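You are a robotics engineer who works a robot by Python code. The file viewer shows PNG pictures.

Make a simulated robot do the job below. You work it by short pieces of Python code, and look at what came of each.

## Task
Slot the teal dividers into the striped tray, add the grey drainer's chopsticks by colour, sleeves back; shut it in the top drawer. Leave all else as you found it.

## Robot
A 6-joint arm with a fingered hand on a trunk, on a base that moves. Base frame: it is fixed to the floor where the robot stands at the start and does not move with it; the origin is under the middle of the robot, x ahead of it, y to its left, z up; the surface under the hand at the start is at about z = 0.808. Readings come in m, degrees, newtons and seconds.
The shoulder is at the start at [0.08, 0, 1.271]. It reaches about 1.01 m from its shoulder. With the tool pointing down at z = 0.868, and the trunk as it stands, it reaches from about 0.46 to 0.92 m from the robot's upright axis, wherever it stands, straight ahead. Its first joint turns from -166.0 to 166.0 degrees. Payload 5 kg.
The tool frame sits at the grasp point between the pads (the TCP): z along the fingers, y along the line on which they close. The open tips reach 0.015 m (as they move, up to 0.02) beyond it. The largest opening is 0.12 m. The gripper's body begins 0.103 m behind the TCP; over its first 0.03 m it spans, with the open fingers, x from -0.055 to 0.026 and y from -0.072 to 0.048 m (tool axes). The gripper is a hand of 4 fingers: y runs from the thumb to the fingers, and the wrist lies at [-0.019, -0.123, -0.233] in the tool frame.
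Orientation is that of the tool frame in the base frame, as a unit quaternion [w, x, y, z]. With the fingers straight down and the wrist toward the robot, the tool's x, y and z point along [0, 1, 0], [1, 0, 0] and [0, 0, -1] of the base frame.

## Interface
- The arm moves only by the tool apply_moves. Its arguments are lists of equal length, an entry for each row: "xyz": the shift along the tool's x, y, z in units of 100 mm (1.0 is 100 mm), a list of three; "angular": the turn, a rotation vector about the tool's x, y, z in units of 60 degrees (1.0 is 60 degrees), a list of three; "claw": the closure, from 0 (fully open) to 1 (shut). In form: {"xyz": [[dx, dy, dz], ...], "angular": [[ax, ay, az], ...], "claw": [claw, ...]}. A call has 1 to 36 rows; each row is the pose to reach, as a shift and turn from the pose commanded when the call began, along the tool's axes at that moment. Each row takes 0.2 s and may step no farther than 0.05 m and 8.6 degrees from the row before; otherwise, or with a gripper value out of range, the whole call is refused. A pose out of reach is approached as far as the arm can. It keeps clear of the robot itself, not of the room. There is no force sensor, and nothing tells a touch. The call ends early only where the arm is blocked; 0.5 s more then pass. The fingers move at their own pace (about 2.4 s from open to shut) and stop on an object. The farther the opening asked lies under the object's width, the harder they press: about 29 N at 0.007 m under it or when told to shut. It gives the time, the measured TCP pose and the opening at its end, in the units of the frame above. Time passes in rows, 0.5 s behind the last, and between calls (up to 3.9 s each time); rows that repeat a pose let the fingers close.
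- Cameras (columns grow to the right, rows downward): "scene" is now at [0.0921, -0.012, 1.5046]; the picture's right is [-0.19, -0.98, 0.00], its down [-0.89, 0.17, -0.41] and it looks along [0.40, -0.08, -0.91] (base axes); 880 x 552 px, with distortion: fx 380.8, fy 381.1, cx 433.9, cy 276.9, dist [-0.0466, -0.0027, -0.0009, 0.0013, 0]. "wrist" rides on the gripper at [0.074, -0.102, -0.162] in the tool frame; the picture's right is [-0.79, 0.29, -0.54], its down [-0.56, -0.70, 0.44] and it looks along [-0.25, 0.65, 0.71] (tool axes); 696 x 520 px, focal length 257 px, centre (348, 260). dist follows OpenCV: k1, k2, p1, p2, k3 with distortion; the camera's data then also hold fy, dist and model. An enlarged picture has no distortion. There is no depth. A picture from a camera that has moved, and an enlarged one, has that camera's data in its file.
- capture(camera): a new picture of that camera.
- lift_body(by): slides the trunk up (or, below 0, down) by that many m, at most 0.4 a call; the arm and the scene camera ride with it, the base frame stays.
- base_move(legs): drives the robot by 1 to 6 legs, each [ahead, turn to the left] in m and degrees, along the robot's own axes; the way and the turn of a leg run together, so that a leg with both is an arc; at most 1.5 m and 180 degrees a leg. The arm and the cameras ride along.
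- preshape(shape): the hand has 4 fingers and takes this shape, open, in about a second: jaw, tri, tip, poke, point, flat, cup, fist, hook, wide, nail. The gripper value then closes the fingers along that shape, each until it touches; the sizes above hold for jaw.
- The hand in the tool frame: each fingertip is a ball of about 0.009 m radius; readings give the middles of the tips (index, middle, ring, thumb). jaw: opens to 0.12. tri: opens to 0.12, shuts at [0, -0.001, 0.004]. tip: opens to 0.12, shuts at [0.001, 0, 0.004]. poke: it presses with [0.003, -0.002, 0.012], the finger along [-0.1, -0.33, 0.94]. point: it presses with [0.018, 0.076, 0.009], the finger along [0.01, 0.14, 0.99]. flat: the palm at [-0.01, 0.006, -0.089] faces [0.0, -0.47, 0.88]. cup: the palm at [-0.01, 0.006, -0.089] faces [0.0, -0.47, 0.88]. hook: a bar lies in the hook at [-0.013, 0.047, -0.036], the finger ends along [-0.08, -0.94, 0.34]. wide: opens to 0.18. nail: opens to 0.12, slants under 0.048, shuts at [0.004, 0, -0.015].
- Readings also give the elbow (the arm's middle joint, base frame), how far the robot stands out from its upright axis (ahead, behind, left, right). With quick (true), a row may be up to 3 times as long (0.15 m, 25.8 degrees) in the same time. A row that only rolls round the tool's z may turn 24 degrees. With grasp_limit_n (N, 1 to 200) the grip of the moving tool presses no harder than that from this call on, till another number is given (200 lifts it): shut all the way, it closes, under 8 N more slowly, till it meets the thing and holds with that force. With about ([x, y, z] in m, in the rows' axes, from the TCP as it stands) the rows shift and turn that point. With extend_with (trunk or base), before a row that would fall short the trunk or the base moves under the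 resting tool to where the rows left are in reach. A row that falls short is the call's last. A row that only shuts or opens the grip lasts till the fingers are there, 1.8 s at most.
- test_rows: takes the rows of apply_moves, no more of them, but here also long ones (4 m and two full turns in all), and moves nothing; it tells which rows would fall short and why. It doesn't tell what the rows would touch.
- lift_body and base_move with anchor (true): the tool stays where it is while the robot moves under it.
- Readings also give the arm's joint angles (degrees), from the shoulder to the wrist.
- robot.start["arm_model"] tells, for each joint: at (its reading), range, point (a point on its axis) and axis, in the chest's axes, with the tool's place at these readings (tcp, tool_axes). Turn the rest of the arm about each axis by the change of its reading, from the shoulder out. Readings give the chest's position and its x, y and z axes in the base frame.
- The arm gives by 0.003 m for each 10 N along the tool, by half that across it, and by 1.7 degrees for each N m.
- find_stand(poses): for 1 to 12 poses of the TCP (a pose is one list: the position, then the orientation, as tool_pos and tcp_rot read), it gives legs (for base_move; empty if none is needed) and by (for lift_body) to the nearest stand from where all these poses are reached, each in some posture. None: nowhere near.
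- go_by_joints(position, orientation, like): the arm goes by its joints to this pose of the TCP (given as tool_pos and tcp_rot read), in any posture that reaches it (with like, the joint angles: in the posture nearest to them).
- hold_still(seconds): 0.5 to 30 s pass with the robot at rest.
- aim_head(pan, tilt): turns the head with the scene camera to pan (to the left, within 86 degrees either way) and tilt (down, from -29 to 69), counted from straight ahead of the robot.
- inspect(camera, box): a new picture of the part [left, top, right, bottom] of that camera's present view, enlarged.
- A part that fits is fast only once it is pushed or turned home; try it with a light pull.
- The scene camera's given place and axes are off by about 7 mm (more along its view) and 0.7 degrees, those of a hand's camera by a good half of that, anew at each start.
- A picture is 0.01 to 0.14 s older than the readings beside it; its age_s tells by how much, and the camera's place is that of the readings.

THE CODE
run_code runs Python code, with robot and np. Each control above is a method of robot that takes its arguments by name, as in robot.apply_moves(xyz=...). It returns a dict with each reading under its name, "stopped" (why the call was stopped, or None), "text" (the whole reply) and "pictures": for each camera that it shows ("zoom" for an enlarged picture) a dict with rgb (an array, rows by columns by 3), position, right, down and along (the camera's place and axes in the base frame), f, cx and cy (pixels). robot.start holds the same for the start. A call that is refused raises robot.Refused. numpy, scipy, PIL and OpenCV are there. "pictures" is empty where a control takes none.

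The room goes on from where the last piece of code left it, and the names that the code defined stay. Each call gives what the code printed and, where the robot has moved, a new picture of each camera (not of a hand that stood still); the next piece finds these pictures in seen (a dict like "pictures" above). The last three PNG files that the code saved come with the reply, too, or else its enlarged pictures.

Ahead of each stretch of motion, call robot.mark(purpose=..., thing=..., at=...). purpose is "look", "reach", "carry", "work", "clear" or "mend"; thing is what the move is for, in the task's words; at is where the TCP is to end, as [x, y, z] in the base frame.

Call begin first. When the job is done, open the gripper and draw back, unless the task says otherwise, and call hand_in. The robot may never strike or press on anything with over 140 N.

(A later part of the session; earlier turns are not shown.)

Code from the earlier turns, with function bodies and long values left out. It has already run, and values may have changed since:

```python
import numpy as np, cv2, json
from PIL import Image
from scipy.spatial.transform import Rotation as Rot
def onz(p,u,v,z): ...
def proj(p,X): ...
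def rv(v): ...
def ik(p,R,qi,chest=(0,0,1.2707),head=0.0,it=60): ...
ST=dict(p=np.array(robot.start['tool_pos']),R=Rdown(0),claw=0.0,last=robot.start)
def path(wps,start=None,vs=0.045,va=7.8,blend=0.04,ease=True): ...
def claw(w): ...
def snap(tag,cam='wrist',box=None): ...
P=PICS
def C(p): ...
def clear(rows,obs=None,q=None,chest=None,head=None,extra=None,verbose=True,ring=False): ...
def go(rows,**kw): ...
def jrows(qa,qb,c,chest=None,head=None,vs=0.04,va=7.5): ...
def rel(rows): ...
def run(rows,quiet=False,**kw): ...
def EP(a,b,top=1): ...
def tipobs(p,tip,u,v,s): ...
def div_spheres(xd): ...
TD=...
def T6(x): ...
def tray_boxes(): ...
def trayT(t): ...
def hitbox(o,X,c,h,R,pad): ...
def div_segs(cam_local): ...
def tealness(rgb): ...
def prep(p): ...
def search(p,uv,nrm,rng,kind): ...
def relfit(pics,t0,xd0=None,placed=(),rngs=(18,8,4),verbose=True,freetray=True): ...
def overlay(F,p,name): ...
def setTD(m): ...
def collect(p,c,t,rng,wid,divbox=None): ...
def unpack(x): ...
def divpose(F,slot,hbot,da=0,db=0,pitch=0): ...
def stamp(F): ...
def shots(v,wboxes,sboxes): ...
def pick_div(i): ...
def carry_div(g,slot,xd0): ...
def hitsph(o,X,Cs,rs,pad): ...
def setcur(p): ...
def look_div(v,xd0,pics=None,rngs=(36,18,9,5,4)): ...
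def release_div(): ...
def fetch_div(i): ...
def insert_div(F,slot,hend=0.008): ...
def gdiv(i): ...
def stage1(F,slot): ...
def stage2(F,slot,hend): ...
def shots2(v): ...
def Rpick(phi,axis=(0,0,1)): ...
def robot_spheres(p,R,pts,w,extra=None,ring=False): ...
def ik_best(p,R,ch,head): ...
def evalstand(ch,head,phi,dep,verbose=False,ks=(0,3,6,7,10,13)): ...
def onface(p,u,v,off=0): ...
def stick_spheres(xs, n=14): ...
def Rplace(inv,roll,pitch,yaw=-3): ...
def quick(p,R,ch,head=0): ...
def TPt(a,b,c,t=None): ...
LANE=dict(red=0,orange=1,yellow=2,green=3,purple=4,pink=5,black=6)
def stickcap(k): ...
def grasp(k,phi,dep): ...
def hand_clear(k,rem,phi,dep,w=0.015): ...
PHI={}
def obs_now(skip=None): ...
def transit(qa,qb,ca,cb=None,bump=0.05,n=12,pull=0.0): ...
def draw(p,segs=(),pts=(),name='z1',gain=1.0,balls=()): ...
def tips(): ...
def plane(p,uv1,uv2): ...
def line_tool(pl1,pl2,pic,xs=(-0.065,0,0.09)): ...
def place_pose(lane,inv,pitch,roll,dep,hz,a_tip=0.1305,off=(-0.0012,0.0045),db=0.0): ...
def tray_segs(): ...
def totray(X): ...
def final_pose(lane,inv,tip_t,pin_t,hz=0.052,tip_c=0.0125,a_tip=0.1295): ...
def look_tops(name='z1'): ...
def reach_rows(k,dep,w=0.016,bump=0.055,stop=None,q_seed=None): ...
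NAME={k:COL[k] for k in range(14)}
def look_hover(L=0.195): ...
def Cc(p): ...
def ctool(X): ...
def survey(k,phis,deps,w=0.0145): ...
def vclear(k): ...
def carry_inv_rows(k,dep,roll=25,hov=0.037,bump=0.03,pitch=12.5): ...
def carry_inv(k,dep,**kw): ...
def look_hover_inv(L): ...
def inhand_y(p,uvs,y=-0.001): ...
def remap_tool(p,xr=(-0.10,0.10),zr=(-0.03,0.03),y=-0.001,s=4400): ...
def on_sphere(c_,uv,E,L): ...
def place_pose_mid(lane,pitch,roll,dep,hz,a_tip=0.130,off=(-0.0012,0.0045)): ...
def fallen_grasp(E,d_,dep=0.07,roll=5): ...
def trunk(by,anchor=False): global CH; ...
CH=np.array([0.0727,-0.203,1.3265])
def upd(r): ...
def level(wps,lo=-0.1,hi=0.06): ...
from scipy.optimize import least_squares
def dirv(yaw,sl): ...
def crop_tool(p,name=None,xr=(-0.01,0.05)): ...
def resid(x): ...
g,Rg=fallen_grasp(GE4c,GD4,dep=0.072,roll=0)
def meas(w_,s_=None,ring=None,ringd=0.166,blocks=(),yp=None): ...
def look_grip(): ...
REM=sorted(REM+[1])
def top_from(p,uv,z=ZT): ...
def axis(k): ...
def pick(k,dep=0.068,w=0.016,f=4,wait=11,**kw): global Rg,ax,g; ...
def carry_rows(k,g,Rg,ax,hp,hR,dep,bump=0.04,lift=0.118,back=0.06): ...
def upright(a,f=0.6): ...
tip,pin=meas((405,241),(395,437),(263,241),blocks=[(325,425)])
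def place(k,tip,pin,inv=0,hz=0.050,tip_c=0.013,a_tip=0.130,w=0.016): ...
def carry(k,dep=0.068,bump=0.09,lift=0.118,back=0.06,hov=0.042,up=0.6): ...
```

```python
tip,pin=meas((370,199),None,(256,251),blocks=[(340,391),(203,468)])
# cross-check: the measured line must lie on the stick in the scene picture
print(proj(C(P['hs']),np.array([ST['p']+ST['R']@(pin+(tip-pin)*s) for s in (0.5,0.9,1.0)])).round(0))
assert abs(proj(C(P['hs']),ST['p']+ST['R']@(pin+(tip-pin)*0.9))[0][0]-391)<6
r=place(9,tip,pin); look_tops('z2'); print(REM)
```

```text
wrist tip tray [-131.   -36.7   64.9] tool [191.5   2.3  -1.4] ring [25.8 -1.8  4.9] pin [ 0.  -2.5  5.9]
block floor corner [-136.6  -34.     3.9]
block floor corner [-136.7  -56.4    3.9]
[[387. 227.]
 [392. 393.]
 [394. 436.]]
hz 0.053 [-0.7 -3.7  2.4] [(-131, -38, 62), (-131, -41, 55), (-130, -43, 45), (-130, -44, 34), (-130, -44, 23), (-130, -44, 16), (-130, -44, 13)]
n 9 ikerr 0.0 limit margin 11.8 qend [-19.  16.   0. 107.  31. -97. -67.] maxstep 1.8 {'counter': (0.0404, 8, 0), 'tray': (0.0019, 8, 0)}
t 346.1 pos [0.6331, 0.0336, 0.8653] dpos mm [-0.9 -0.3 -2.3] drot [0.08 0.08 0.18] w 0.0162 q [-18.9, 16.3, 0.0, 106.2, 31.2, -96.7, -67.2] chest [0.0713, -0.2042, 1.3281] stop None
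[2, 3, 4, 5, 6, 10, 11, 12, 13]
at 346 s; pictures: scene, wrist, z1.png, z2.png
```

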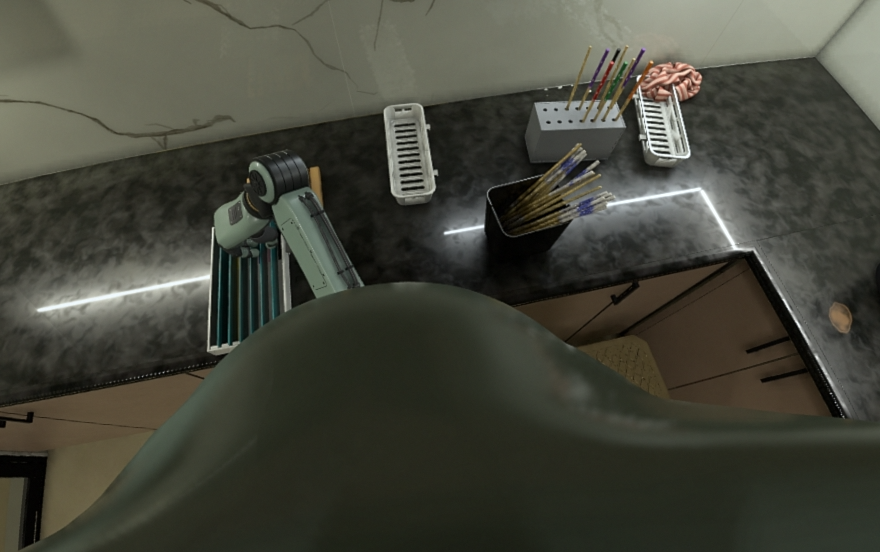

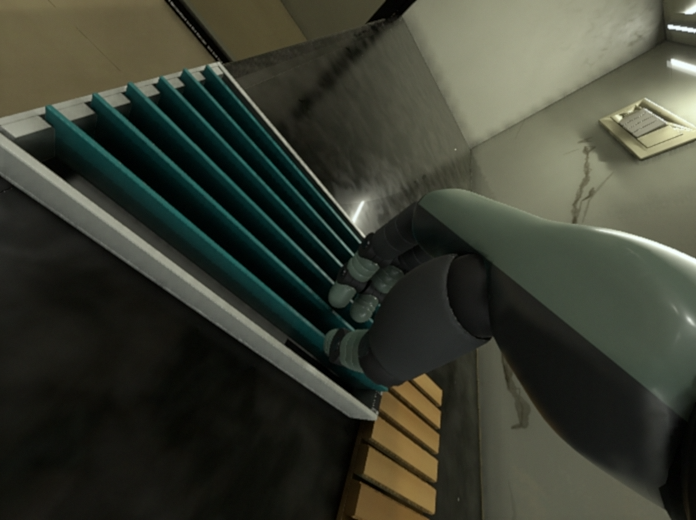

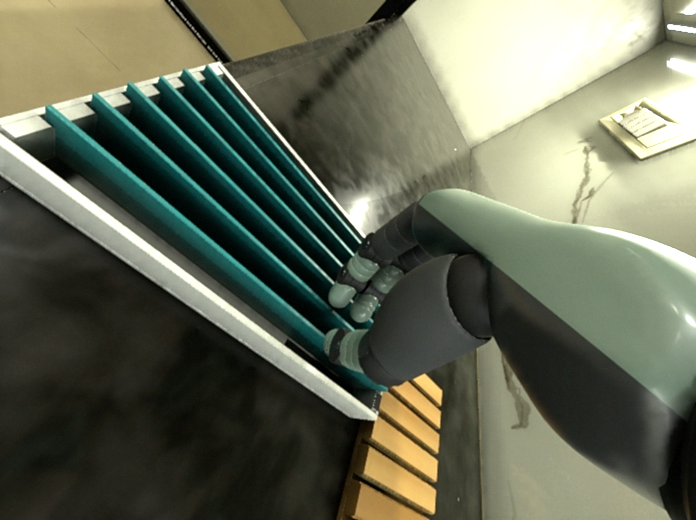

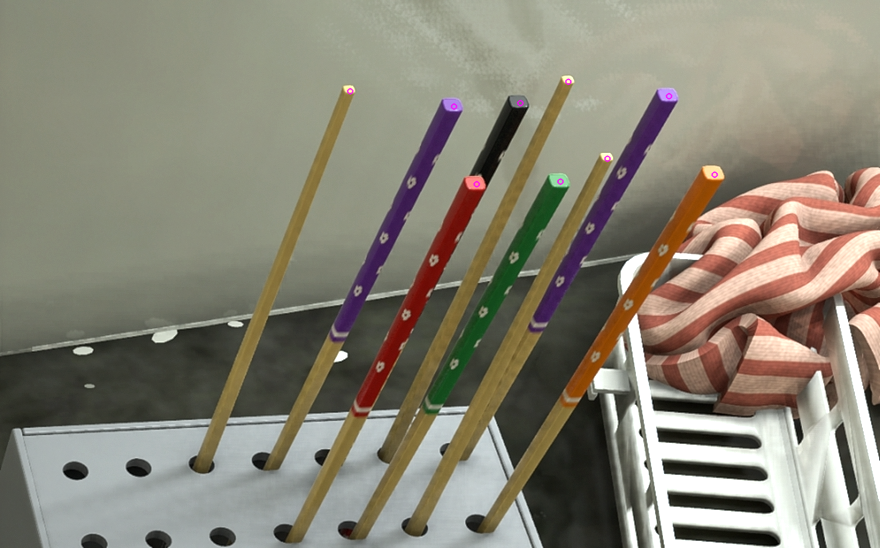

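```python
survey(2,(-102,),(0.11,0.12,0.128),0.0145)
def pose_S(lane,pitch,roll,dep,hz): return place_pose(lane,1,pitch,roll,dep,hz)
for nm,fn in (('M',place_pose_mid),('S',pose_S)):
  for lane in (0,5,6):
    for roll in (0,8,16):
        row=[]
        for z in (1.47,1.50,1.53,1.558):
            c2=CH.copy(); c2[2]=z
            a1=quick(*fn(lane,13,roll,0.122,0.054),c2,ST['head']); a2=quick(*fn(lane,13,roll,0.122,0.082),c2,ST['head'])
            row.append('%.3f/%3.0f/%3.0f'%(a1[0],a1[1],a2[1]))
        print(nm,lane,roll,row)
p=snap('hole2','scene',[556,96,600,124]); draw(p,[],[],'z1',2.2)
```

```text
2 -102 0.11 hc 0.0178 0.0 {'basket': (0.018, 0), 'st3': (0.0188, 18)}
2 -102 0.12 hc 0.0177 0.0 {'basket': (0.0127, 0), 'drainer': (0.0131, 2), 'st3': (0.0187, 18)}
2 -102 0.128 hc 0.0177 0.0 {'basket': (0.0081, 34), 'holder': (0.0176, 'arm7'), 'drainer': (0.0052, 2), 'st3': (0.0187, 18)}
M 0 0 ['0.704/110/115', '0.721/105/110', '0.738/ 98/104', '0.755/999/ 98']
M 0 8 ['0.671/109/113', '0.688/104/108', '0.706/ 99/104', '0.723/ 93/ 99']
M 0 16 ['0.641/106/110', '0.658/101/105', '0.676/ 96/101', '0.694/ 91/ 96']
M 5 0 ['0.632/114/118', '0.651/110/114', '0.670/106/110', '0.689/101/106']
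M 5 8 ['0.602/111/115', '0.620/107/111', '0.640/102/107', '0.659/ 98/102']
M 5 16 ['0.575/107/111', '0.594/103/107', '0.614/ 98/102', '0.633/ 94/ 98']
M 6 0 ['0.619/114/118', '0.638/110/114', '0.658/106/110', '0.677/101/106']
M 6 8 ['0.589/111/115', '0.608/107/111', '0.628/102/106', '0.648/ 98/102']
M 6 16 ['0.563/107/111', '0.582/102/107', '0.603/ 98/102', '0.622/ 93/ 98']
S 0 0 ['0.760/999/111', '0.775/999/999', '0.791/999/999', '0.807/999/999']
S 0 8 ['0.733/110/116', '0.748/100/110', '0.764/999/ 99', '0.780/999/999']
S 0 16 ['0.708/112/117', '0.723/106/112', '0.739/ 98/105', '0.755/999/ 98']
S 5 0 ['0.694/121/125', '0.711/115/121', '0.728/109/115', '0.745/100/109']
S 5 8 ['0.670/121/125', '0.687/115/120', '0.704/110/115', '0.721/104/110']
S 5 16 ['0.649/120/124', '0.665/114/119', '0.683/109/114', '0.700/104/109']
S 6 0 ['0.682/122/126', '0.699/117/122', '0.717/111/116', '0.734/104/111']
S 6 8 ['0.659/121/126', '0.676/116/121', '0.693/111/116', '0.711/105/111']
S 6 16 ['0.638/120/125', '0.655/115/120', '0.673/110/115', '0.690/105/110']
at 346 s; pictures: z1.png
```

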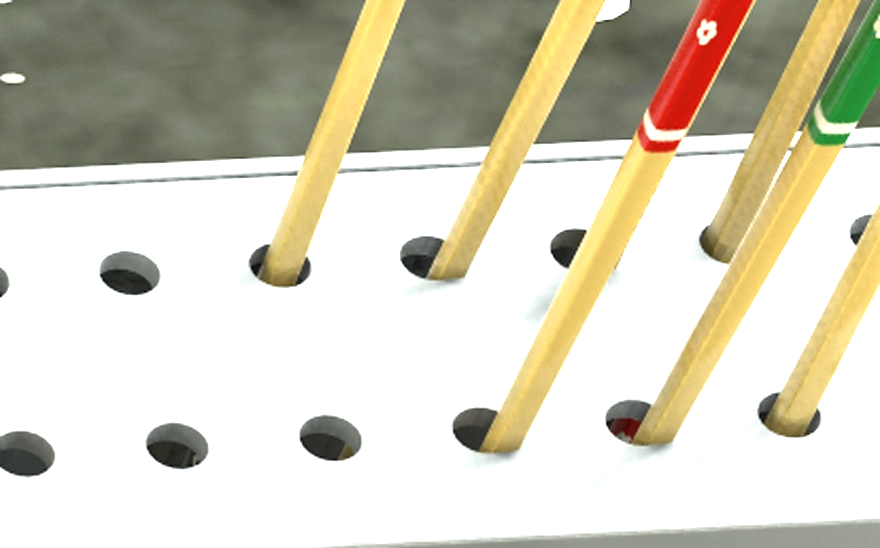

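```python
ZG=0.0035
pick(2,dep=0.122,w=0.015,bump=0.085,wait=13)
```

```text
n 25 ikerr 0.0 limit margin 13.6 qend [ 20.  38.   0.  50. -92. -42.   2.] maxstep 10.6 {'counter': (0.0386, 23, 34), 'tray': (0.0101, 0, 0), 'basket': (0.0209, 18, 34), 'holder': (0.0207, 24, 'arm7'), 'drainer': (0.0112, 24, 2), 'st3': (0.0188, 24, 18), 'st4': (0.0427, 24, 0), 'st10': (0.0256, 24, 18), 'st11': (0.0477, 24, 18)}
t 351.7 pos [0.7918, -0.7015, 0.9514] dpos mm [ 0.1  1.6 -1. ] drot [-0.11  0.08 -0.11] w 0.0156 q [19.6, 37.8, 0.0, 48.9, -92.6, -42.2, 3.6] chest [0.0714, -0.2043, 1.3281] stop None
t 355.0 pos [0.7918, -0.7016, 0.9515] dpos mm [ 0.1  1.5 -0.9] drot [-0.11  0.08 -0.11] w 0.001 q [19.6, 37.8, 0.0, 48.9, -92.6, -42.2, 3.5] chest [0.0714, -0.2044, 1.3281] stop None
[[0.012, 0.009, 0.0059], [-0.0116, 0.008, 0.0055], [-0.0346, -0.0078, -0.073], [0.0003, -0.012, 0.0022]]
at 355 s; pictures: scene, wrist, z1.png, z2.png
```

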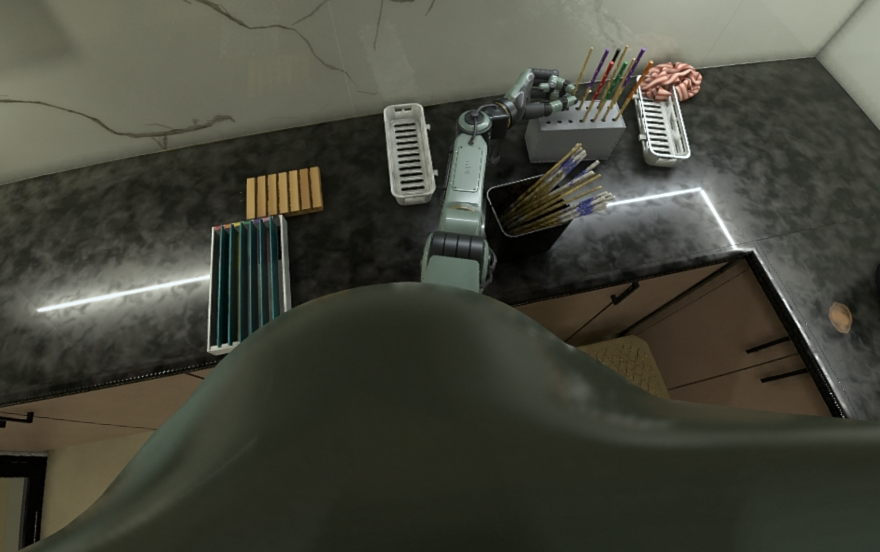

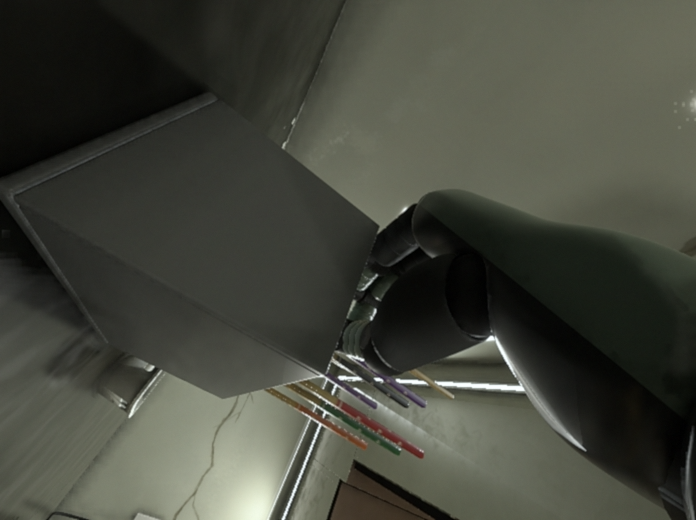

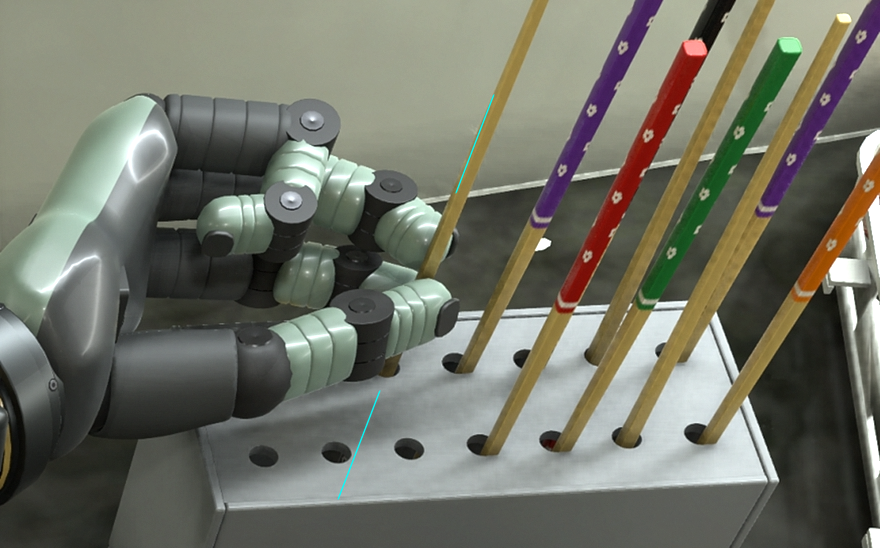

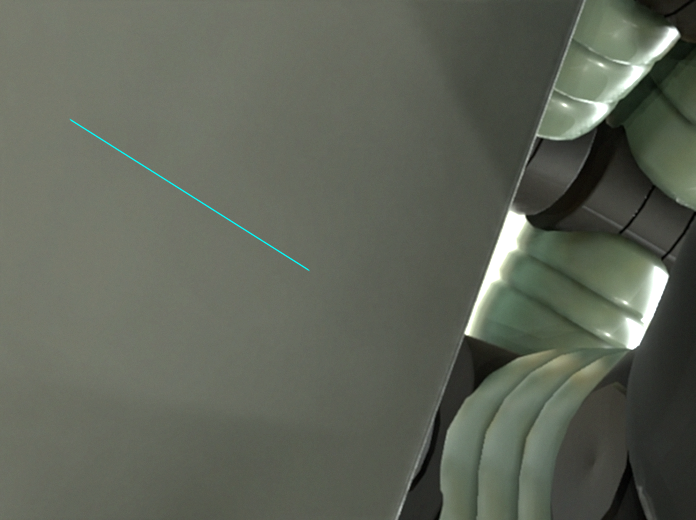

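```python
Image.fromarray(np.clip(np.hstack([P['ps']['rgb'][0:420,280:600],P['gs']['rgb'][0:420,280:600],(P['ps']['rgb'][0:420,280:600]*0.5+P['gs']['rgb'][0:420,280:600]*0.5)])*1.3,0,255).astype(np.uint8)).save('z1.png')
p=snap('tA2','scene',[572,38,632,76]); Image.fromarray(np.hstack([P['tA']['rgb'][100:300,200:400],p['rgb'][100:300,200:400]])).resize((1000,500),Image.LANCZOS).save('z2.png')
p=snap('tw2','wrist',[400,355,470,410]); draw(p,[],[],'z3',1.6)
```

```text
at 355 s; pictures: z1.png, z2.png, z3.png
```

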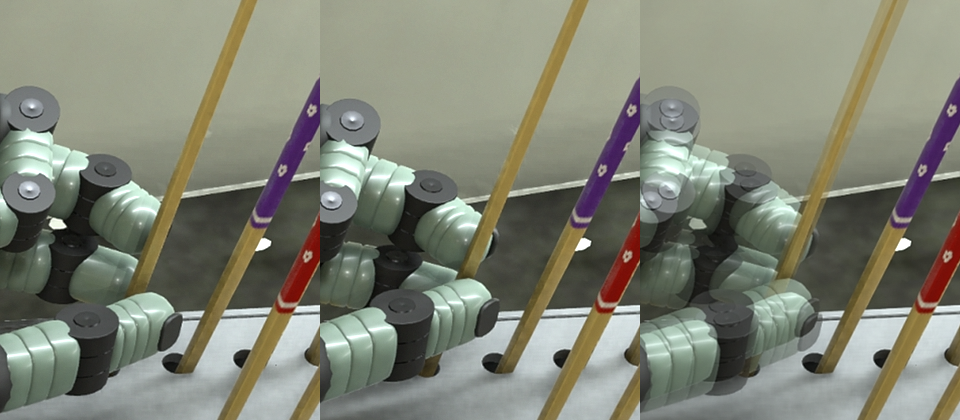

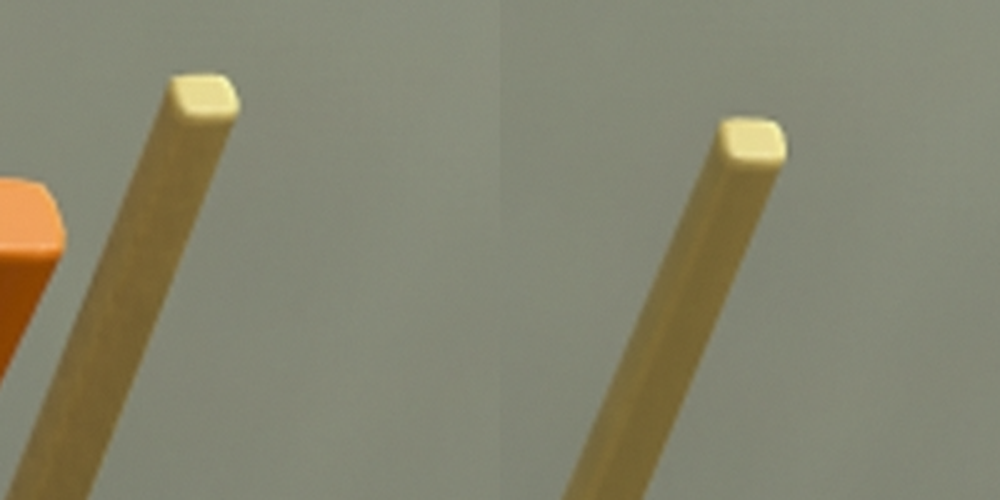

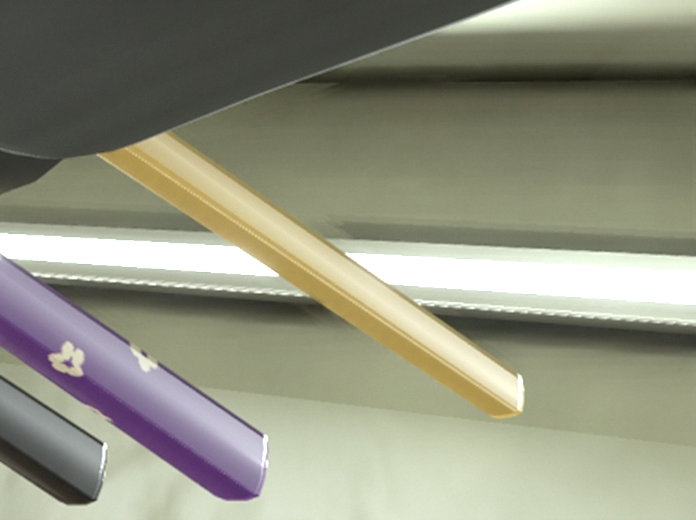

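```python
print(vclear(2)); assert vclear(2).min()>0.001
robot.mark(purpose='carry',thing='upside-down chopstick out of the drainer, to its lane',at=[float(x) for x in TPt(-0.015,-0.05,0.06)])
r=trunk(0.19); print(r['fingertips'])
look_grip()
u,v=proj(C(snap('tmp','scene')),ST['mp'])[0]
p=snap('ls','scene',[u-90,max(0,v-70),u+110,max(0,v-70)+150]); draw(p,[],[],'z1',1.3)
```

```text
[0.0168 0.0171 0.0174 0.0178 0.0181 0.0185 0.0189 0.0193 0.0198]
t 357.9 pos [0.7925, -0.7034, 1.1409] dpos mm [ 0.8 -0.3 -1.5] drot [-0.11  0.08 -0.11] w 0.0008 q [19.6, 37.8, 0.0, 49.6, -91.9, -42.2, 2.6] chest [0.0723, -0.204, 1.5156] stop None
[[0.012, 0.009, 0.0059], [-0.0117, 0.0091, 0.0062], [-0.0327, -0.0076, -0.0744], [0.0003, -0.012, 0.0022]]
at 358 s; pictures: scene, wrist, z2.png, z1.png
```

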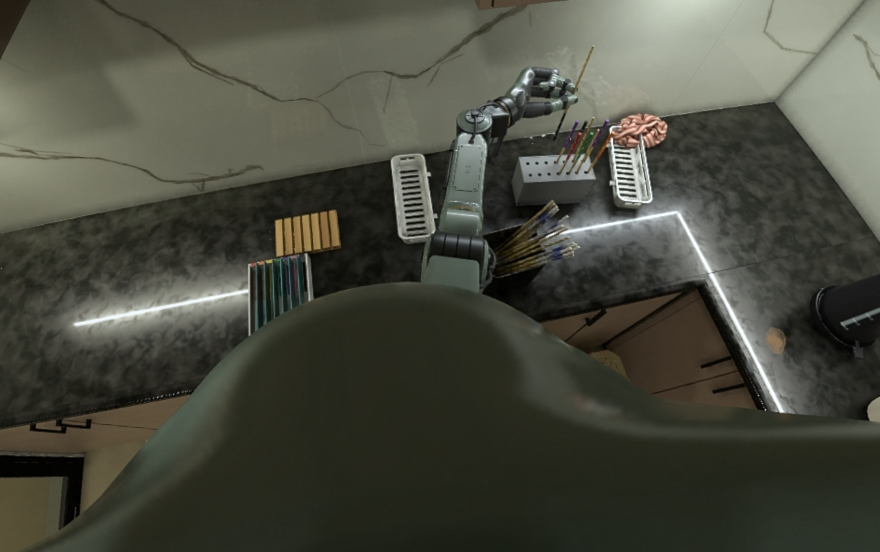

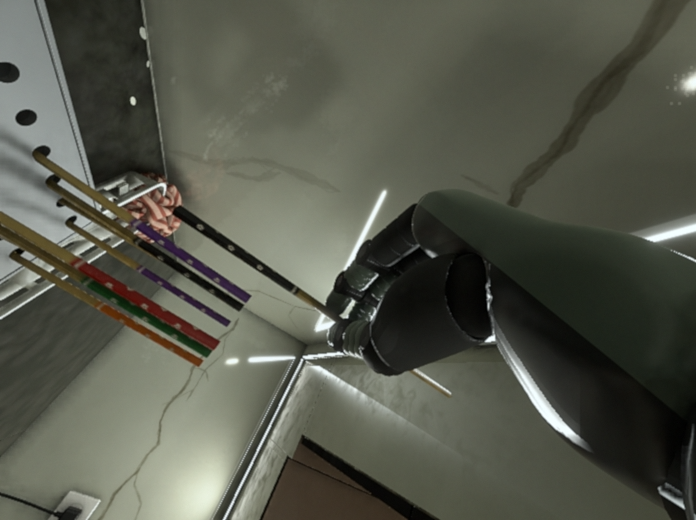

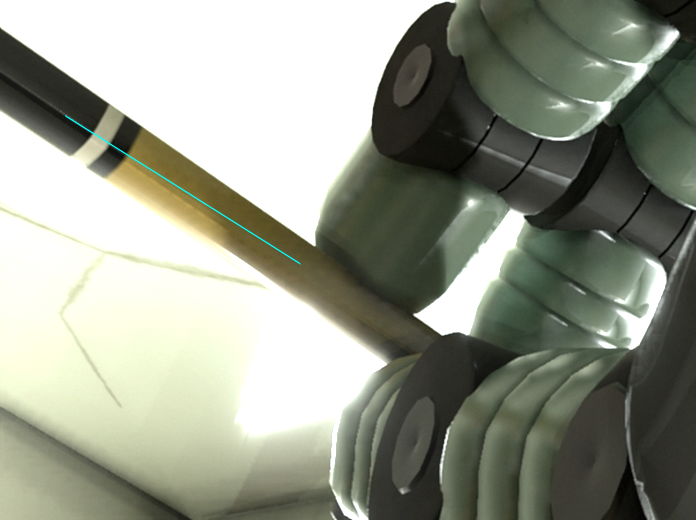

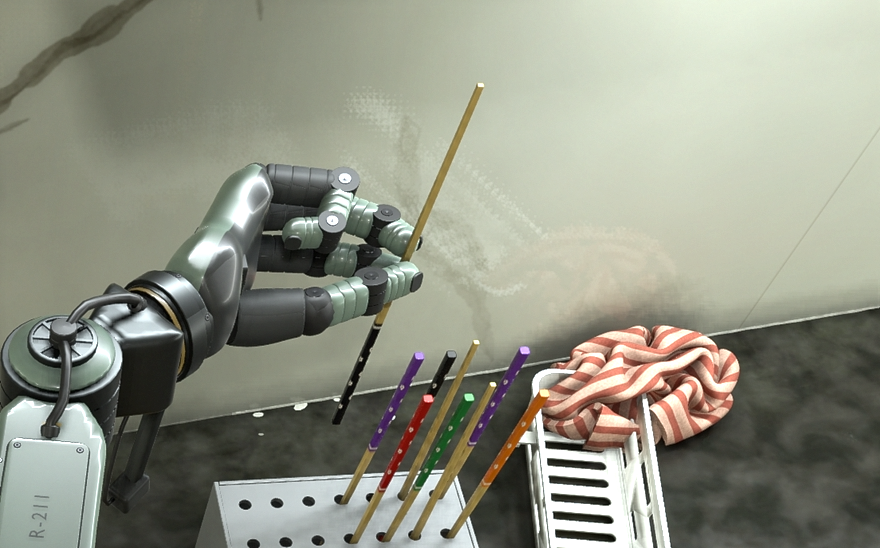

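```python
NAME[2]='black'; NAME[5]='red'; NAME[12]='pink'
def carry_mid_rows(k,dep,roll=6,hov=0.034,bump=0.03,pitch=15,back=0.04,lim=0.16):
    hp,hR=place_pose_mid(LANE[NAME[k]],pitch,roll,dep,0.053+hov)
    p2=ST['p']-ST['R'][:,2]*back
    qa,e,_=ik(p2,ST['R'],ST['q'],ST['chest'],ST['head'])
    qb,e2,_=ik(hp+np.array([0,0,0.015]),hR,[-45,40,0,75,-20,-100,120],ST['chest'],ST['head']); assert max(e,e2)<1e-3
    tr=transit(qa,qb,1,1,bump=bump); print('gy',[round(float(-w[1][2,1]),2) for w in tr])
    if lim: tr=level(tr,-lim,lim)
    return path([(p2,ST['R'],1,0.025)]+tr+[(hp,hR,1,0.018)],va=7.0,vs=0.04)
for lim in (None,0.16):
    rows=carry_mid_rows(2,0.122,lim=lim)
    e,b,qs=clear(rows,obs=obs_now(2),extra=stick_spheres(-0.122))
for (p_,R_,c_),q__ in list(zip(rows,qs))[::2]: print(p_.round(3),(p_+R_@[0.138,0,0.0045]).round(3),(p_+R_@[-0.122,0,0.0045]).round(3),(-R_[2]).round(2),q__.round())
```

```text
gy [-0.15, -0.3, -0.4, -0.45, -0.46, -0.43, -0.36, -0.27, -0.17, -0.06, 0.03, 0.1]
n 26 ikerr 0.0 limit margin 5.3 qend [ -47.   12.    0.   86.  -33. -109.  133.] maxstep 7.5 {'tray': (0.0117, 25, 36), 'st3': (0.0299, 0, 49), 'st10': (0.0484, 0, 49)}
gy [-0.15, -0.3, -0.4, -0.45, -0.46, -0.43, -0.36, -0.27, -0.17, -0.06, 0.03, 0.1]
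n 28 ikerr 0.0 limit margin 5.3 qend [ -47.   12.    0.   86.  -33. -109.  133.] maxstep 8.7 {'tray': (0.0117, 27, 36), 'st3': (0.0297, 0, 49), 'st10': (0.0482, 0, 49)}
[ 0.793 -0.697  1.142] [ 0.79  -0.7    1.004] [ 0.794 -0.702  1.264] [1.   0.01 0.  ] [ 19.  37.   0.  50. -91. -43.   2.]
[ 0.802 -0.654  1.138] [ 0.805 -0.653  1.   ] [ 0.797 -0.663  1.26 ] [ 1.   -0.02  0.05] [ 15.  36.   0.  53. -89. -47.   3.]
[ 0.81  -0.603  1.123] [ 0.835 -0.585  0.988] [ 0.786 -0.627  1.24 ] [ 0.97 -0.14  0.21] [ 10.  35.   0.  55. -84. -53.  10.]
[ 0.814 -0.565  1.111] [ 0.854 -0.534  0.982] [ 0.776 -0.6    1.221] [ 0.92 -0.17  0.36] [  6.  42.   0.  46. -79. -66.  18.]
[ 0.817 -0.521  1.097] [ 0.874 -0.478  0.978] [ 0.764 -0.566  1.197] [ 0.84 -0.16  0.52] [  3.  48.   0.  39. -72. -75.  26.]
[ 0.818 -0.46   1.077] [ 0.893 -0.402  0.977] [ 0.747 -0.516  1.16 ] [ 0.7  -0.16  0.69] [ -0.  45.   0.  47. -62. -81.  31.]
[ 0.812 -0.391  1.056] [ 0.905 -0.322  0.981] [ 0.728 -0.455  1.116] [ 0.52 -0.16  0.84] [ -4.  40.   0.  59. -54. -86.  37.]
[ 0.799 -0.317  1.034] [ 0.906 -0.244  0.986] [ 0.704 -0.385  1.068] [ 0.32 -0.16  0.93] [ -8.  33.   0.  70. -48. -88.  47.]
[ 0.778 -0.246  1.011] [ 0.895 -0.175  0.99 ] [ 0.675 -0.31   1.022] [ 0.12 -0.16  0.98] [-14.  27.   0.  78. -45. -90.  60.]
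[ 0.747 -0.178  0.989] [ 0.871 -0.117  0.99 ] [ 0.639 -0.232  0.98 ] [-0.04 -0.16  0.99] [-21.  22.   0.  83. -45. -92.  76.]
[ 0.708 -0.115  0.967] [ 0.837 -0.069  0.985] [ 0.595 -0.155  0.943] [-0.16 -0.15  0.98] [-30.  18.   0.  83. -47. -96.  93.]
[ 0.658 -0.059  0.946] [ 0.791 -0.032  0.973] [ 0.543 -0.082  0.913] [-0.23 -0.06  0.97] [ -37.   16.    0.   85.  -43. -102.  108.]
[ 0.599 -0.012  0.926] [ 0.734 -0.006  0.957] [ 0.483 -0.016  0.89 ] [-0.26  0.05  0.96] [ -43.   13.    0.   87.  -37. -108.  123.]
[0.564 0.011 0.905] [0.698 0.005 0.936] [0.448 0.016 0.869] [-0.26  0.1   0.96] [ -47.   12.    0.   86.  -33. -110.  132.]
at 358 s; pictures: none, as the robot has not moved
```

```python
def look_hover_mid(dep):
    L=0.26-dep; e1=ST['p']+ST['R']@[L,-0.0012,0.0045]; e2=ST['p']+ST['R']@[-dep,-0.0012,0.0045]; rg=ST['p']+ST['R']@[L-0.094,-0.0012,0.0045]
    c_=C(snap('tmp')); u,v=proj(c_,e1)[0]
    p=snap('hw','wrist',[u-70,v-50,u+150,v+115]);draw(p,tray_segs(),[e1,rg],'z1',1.5)
    u,v=proj(c_,e2)[0]
    p=snap('ht','wrist',[u-90,v-55,u+40,v+42]);draw(p,tray_segs(),[e2],'z2',1.5)
    u,v=proj(C(snap('tmp','scene')),e1)[0]
    p=snap('hs','scene',[u-70,v-25,u+70,v+63]);draw(p,[],[e1],'z3',1.5)
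    print('pred',proj(C(P['hw']),np.array([e1,rg])).round(0),proj(C(P['ht']),e2).round(0),proj(C(P['hs']),e1).round(0))
def carry_mid(k,dep,**kw):
    rows=carry_mid_rows(k,dep,**kw)
    e,b,qs=clear(rows,obs=obs_now(k),extra=stick_spheres(-dep)); assert e<1e-3 and min(v[0] for v in b.values())>0.004
    robot.mark(purpose='carry',thing='%s chopstick to the %s lane of the tray'%(NAME[k],NAME[k]),at=[float(x) for x in rows[-1][0]-[0,0,0.034]])
    r=run(rows); print(r['fingertips']); REM.remove(k); look_hover_mid(dep)
carry_mid(2,0.122,lim=0.18)
```

```text
gy [-0.15, -0.3, -0.4, -0.45, -0.46, -0.43, -0.36, -0.27, -0.17, -0.06, 0.03, 0.1]
n 28 ikerr 0.0 limit margin 5.3 qend [ -47.   12.    0.   86.  -33. -109.  133.] maxstep 8.5 {'tray': (0.0117, 27, 36), 'st3': (0.0296, 0, 49), 'st10': (0.0482, 0, 49)}
t 364.0 pos [0.562, 0.0119, 0.9] dpos mm [-1.6  0.9 -0.1] drot [ 0.03  0.18 -0.11] w 0.0 q [-47.2, 12.0, 0.0, 85.5, -33.0, -109.2, 132.7] chest [0.0722, -0.2037, 1.5156] stop None
[[0.0109, 0.0096, 0.0046], [-0.011, 0.0092, 0.006], [-0.0327, -0.0076, -0.0744], [-0.0008, -0.0112, 0.0038]]
pred [[223. 159.]
 [620. 411.]] [[486. 298.]] [[450. 159.]]
at 364 s; pictures: scene, wrist, z1.png, z2.png, z3.png
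```

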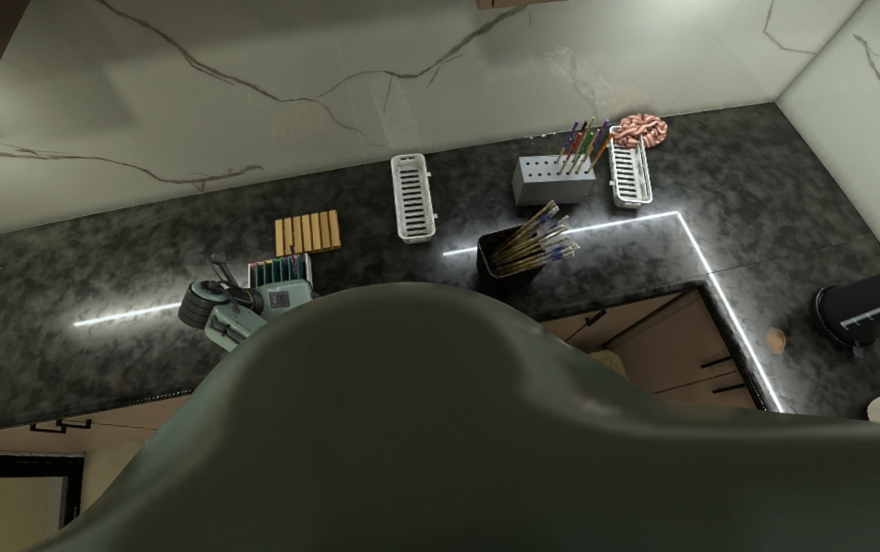

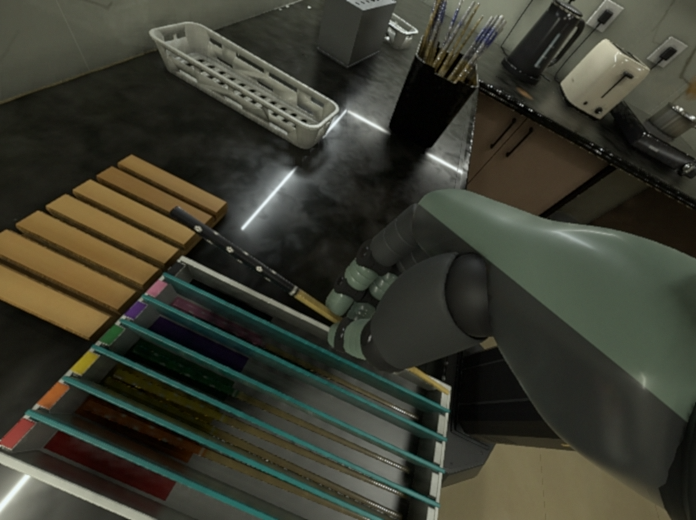

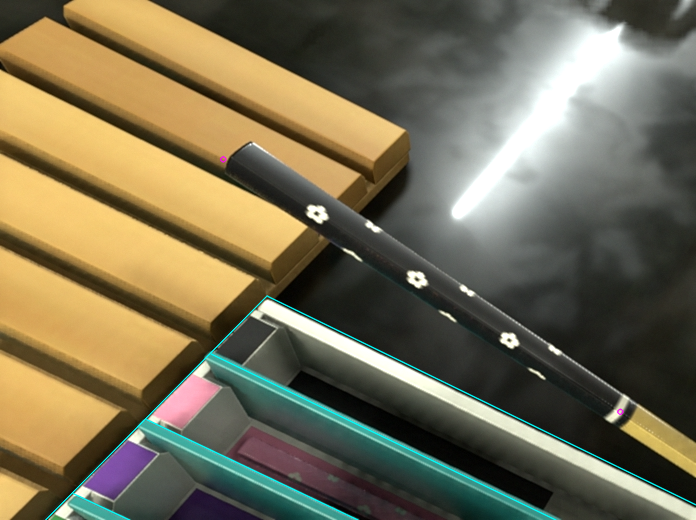

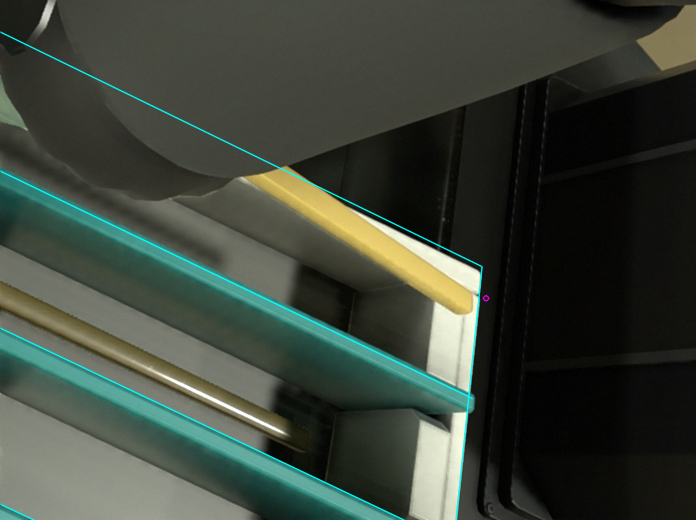

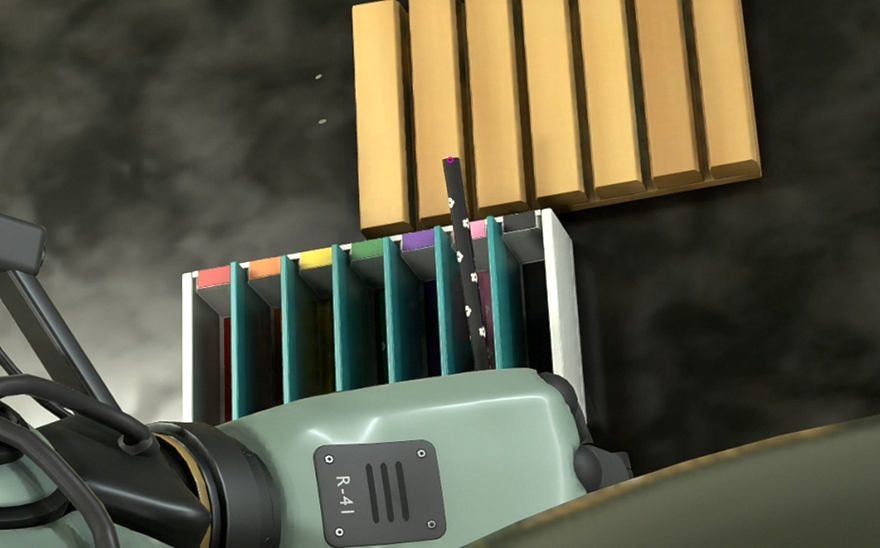

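```python
def meas_mid(end_w,ring_w,tip_w,end_s=None,dep=0.122):
    cw,ct,cs=Cc(P['hw']),Cc(P['ht']),C(P['hs']); f=ST['last']['fingertips']; yp=((f[0][1]+f[1][1])/2+f[3][1])/2
    def pts(x):
        d=np.array([1,x[3],x[4]]); d/=np.linalg.norm(d); pin=np.array([0,x[1],x[2]]); return pin-d*x[0],pin+d*(0.166-x[0]),pin+d*(0.26-x[0]),pin
    Wd=lambda t: ST['p']+ST['R']@t
    def res(x):
        t,r_,e_,pin=pts(x)
        o=[(proj(cw,Wd(e_))[0]-end_w)/2.5,(proj(cw,Wd(r_))[0]-ring_w)/2.5,(proj(ct,Wd(t))[0]-tip_w)/4,[(x[1]-yp)/0.0008,(x[2]-0.005)/0.002]]
        if end_s is not None: o.append((proj(cs,Wd(e_))[0]-end_s)/4)
        return np.concatenate(o)
    s=least_squares(res,[dep,-0.001,0.005,0,0],x_scale=[1e-3,1e-3,1e-3,1e-2,1e-2]); t,r_,e_,pin=pts(s.x)
    print('x',s.x.round(4),'sd',np.sqrt(np.diag(np.linalg.inv(s.jac.T@s.jac))).round(4),'res',s.fun.round(1))
    print('thin tip tray',(totray(Wd(t))*1e3).round(1),'sleeve end',(totray(Wd(e_))*1e3).round(1),'pin tool',(pin*1e3).round(1))
    return t,pin
tip,pin=meas_mid((240,156),(626,417),(470,304),(451,159))
print((totray(onz(Cc(P['ht']),326,484,TD['z0']+0.0039))*1e3).round(1),(totray(onz(Cc(P['hw']),300,369,TD['z0']+0.0039))*1e3).round(1),(totray(onz(Cc(P['ht']),470,403,TD['z0']+0.0396))*1e3).round(1),(totray(onz(Cc(P['hw']),212,354,TD['z0']+0.0396))*1e3).round(1))
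```

```text
x [ 0.1227 -0.0001  0.0062  0.0012 -0.0317] sd [0.0004 0.0004 0.0006 0.0042 0.0065] res [-0.9  0.3  1.  -0.6 -0.1  0.8  1.   0.6  0.2 -0. ]
thin tip tray [-129.1  -66.2   49.8] sleeve end [119.8 -67.3 124.9] pin tool [ 0.  -0.1  6.2]
[-134.2  -40.7    3.9] [136.7 -73.8   3.9] [-137.8  -54.9   39.6] [141.6 -55.6  39.6]
at 364 s; pictures: none, as the robot has not moved
```

```python
r=place(2,tip,pin,hz=0.050,tip_c=0.019,a_tip=0.1292); print(REM)
p=snap('rw2','wrist',[100,200,480,485]); draw(p,[],[],'z2',2.2)
```

```text
hz 0.0542 [-0.1  0.1  0.2] [(-129, -66, 47), (-129, -66, 40), (-129, -66, 29), (-129, -66, 22), (-129, -66, 19)]
n 7 ikerr 0.0 limit margin 6.3 qend [ -47.   12.    0.   80.  -32. -105.  136.] maxstep 1.9 {'counter': (0.0403, 6, 7), 'tray': (0.0022, 6, 7)}
t 366.5 pos [0.5639, 0.0118, 0.869] dpos mm [ 0.3 -0.1 -0.1] drot [ 0.1   0.05 -0.36] w 0.0155 q [-47.2, 12.2, 0.0, 80.0, -32.1, -104.7, 135.7] chest [0.072, -0.2036, 1.5156] stop None
[3, 4, 5, 6, 10, 11, 12, 13]
at 367 s; pictures: scene, wrist, z1.png, z2.png
```

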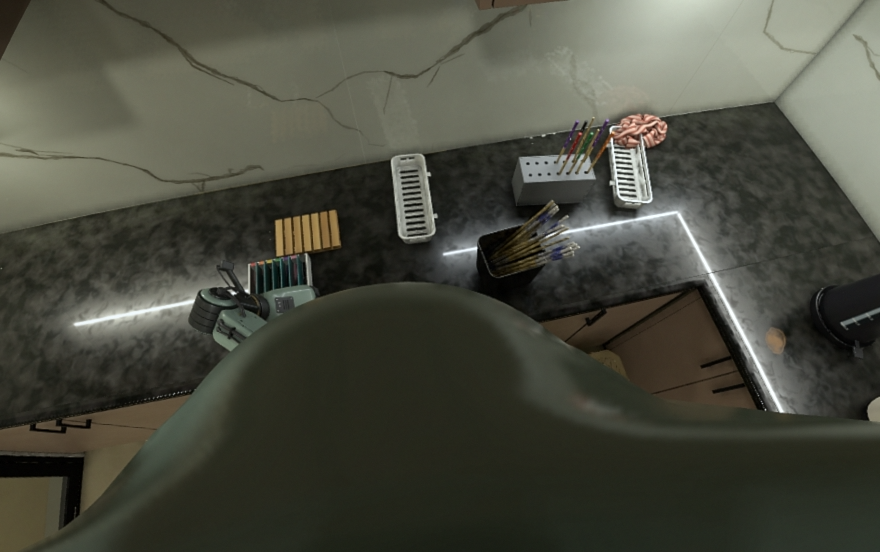

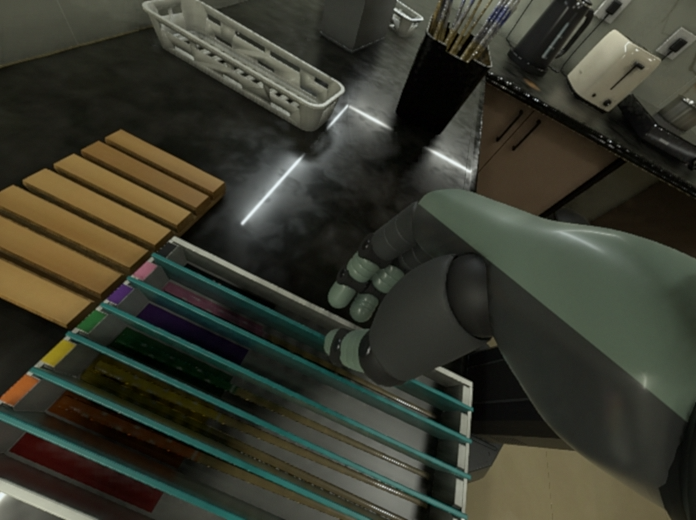

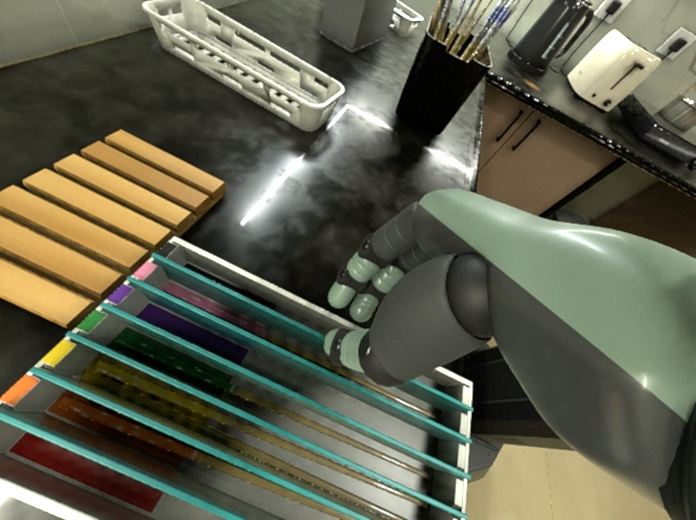

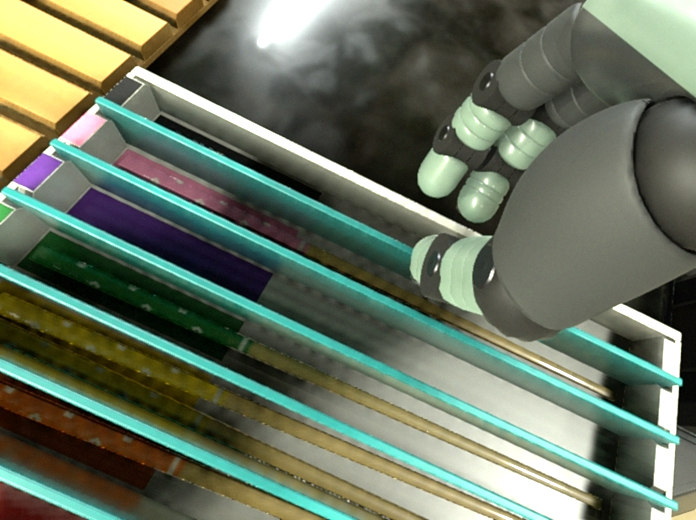

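```python
for k in (3,10):
    print(k,[round(hand_clear(k,REM,ph,0.068,0.016),4) for ph in (-104,-102,-100)])
def back_rows(k,dep,dz,w=0.016,back=0.05):
    g,Rg,ax=grasp(k,PHI[k],dep); hi=g-Rg[:,2]*back+[0,0,dz]
    up=ST['p']+np.array([0,-0.003,0.03]); qa,e,_=ik(up,ST['R'],ST['q'],ST['chest'],ST['head']); assert e<1e-3
    hi2=hi-Rg[:,2]*0.04
    qb,e,_=ik(hi2,Rg,[12,32,0,67,-80,-47,-15],ST['chest'],ST['head']); assert e<1e-3
    rows=path([(up,None,None,0.028)]+transit(qa,qb,ST['claw'],claw(w),bump=0.02)+[(hi,Rg,claw(w),0.03)],vs=0.045,va=7.6)
    e,b,qs=clear(rows,obs=obs_now()); m=min(v[0] for v in b.values())
    for s in np.linspace(0,1,9):
        e2,b,_=clear([(hi-[0,0,dz*s],Rg,claw(w))],obs=obs_now(),q=qs[-1],chest=ST['chest']-[0,0,dz*s],verbose=False); m=min(m,min(v[0] for v in b.values()))
    print('least clearance',m); assert e<1e-3 and m>0.004
    return rows,g,Rg,ax
rows,g,Rg,ax=back_rows(10,0.068,0.19)
rows,g,Rg,ax=back_rows(3,0.068,0.19)
```

```text
3 [np.float64(0.0039), np.float64(0.0032), np.float64(0.0024)]
10 [np.float64(0.001), np.float64(0.0021), np.float64(0.0033)]
n 24 ikerr 0.0 limit margin 8.2 qend [ 19.  29.   0.  74. -77. -44. -16.] maxstep 9.7 {'counter': (0.0476, 0, 7), 'tray': (0.0095, 0, 7)}
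least clearance 0.0095
n 24 ikerr 0.0 limit margin 8.2 qend [ 18.  35.   0.  64. -81. -44.  -9.] maxstep 9.2 {'counter': (0.0477, 0, 7), 'tray': (0.0095, 0, 7)}
least clearance 0.0095
at 367 s; pictures: none, as the robot has not moved
```

```python
def go_back(k,dep,dz,w=0.016):
    global g,Rg,ax
    rows,g,Rg,ax=back_rows(k,dep,dz,w=w)
    robot.mark(purpose='reach',thing=NAME[k]+' chopstick in the grey drainer',at=[float(x) for x in g])
    run(rows); trunk(-dz); look_tops('z1')
go_back(3,0.068,0.19)
```

```text
n 24 ikerr 0.0 limit margin 8.2 qend [ 18.  35.   0.  64. -81. -44.  -9.] maxstep 9.2 {'counter': (0.0477, 0, 7), 'tray': (0.0095, 0, 7)}
least clearance 0.0095
t 371.9 pos [0.7908, -0.6847, 1.1992] dpos mm [-0.1 -0.4  0.9] drot [-0.33  0.07 -0.11] w 0.0154 q [18.1, 35.2, 0.0, 63.5, -81.4, -44.3, -9.2] chest [0.0723, -0.2039, 1.5156] stop None
t 374.6 pos [0.7905, -0.6845, 1.0101] dpos mm [-0.4 -0.2  1.8] drot [-0.34 -0.05 -0.23] w 0.0154 q [18.0, 35.3, 0.0, 63.3, -81.6, -44.3, -8.9] chest [0.0714, -0.2052, 1.3266] stop None
at 375 s; pictures: scene, wrist, z1.png
```

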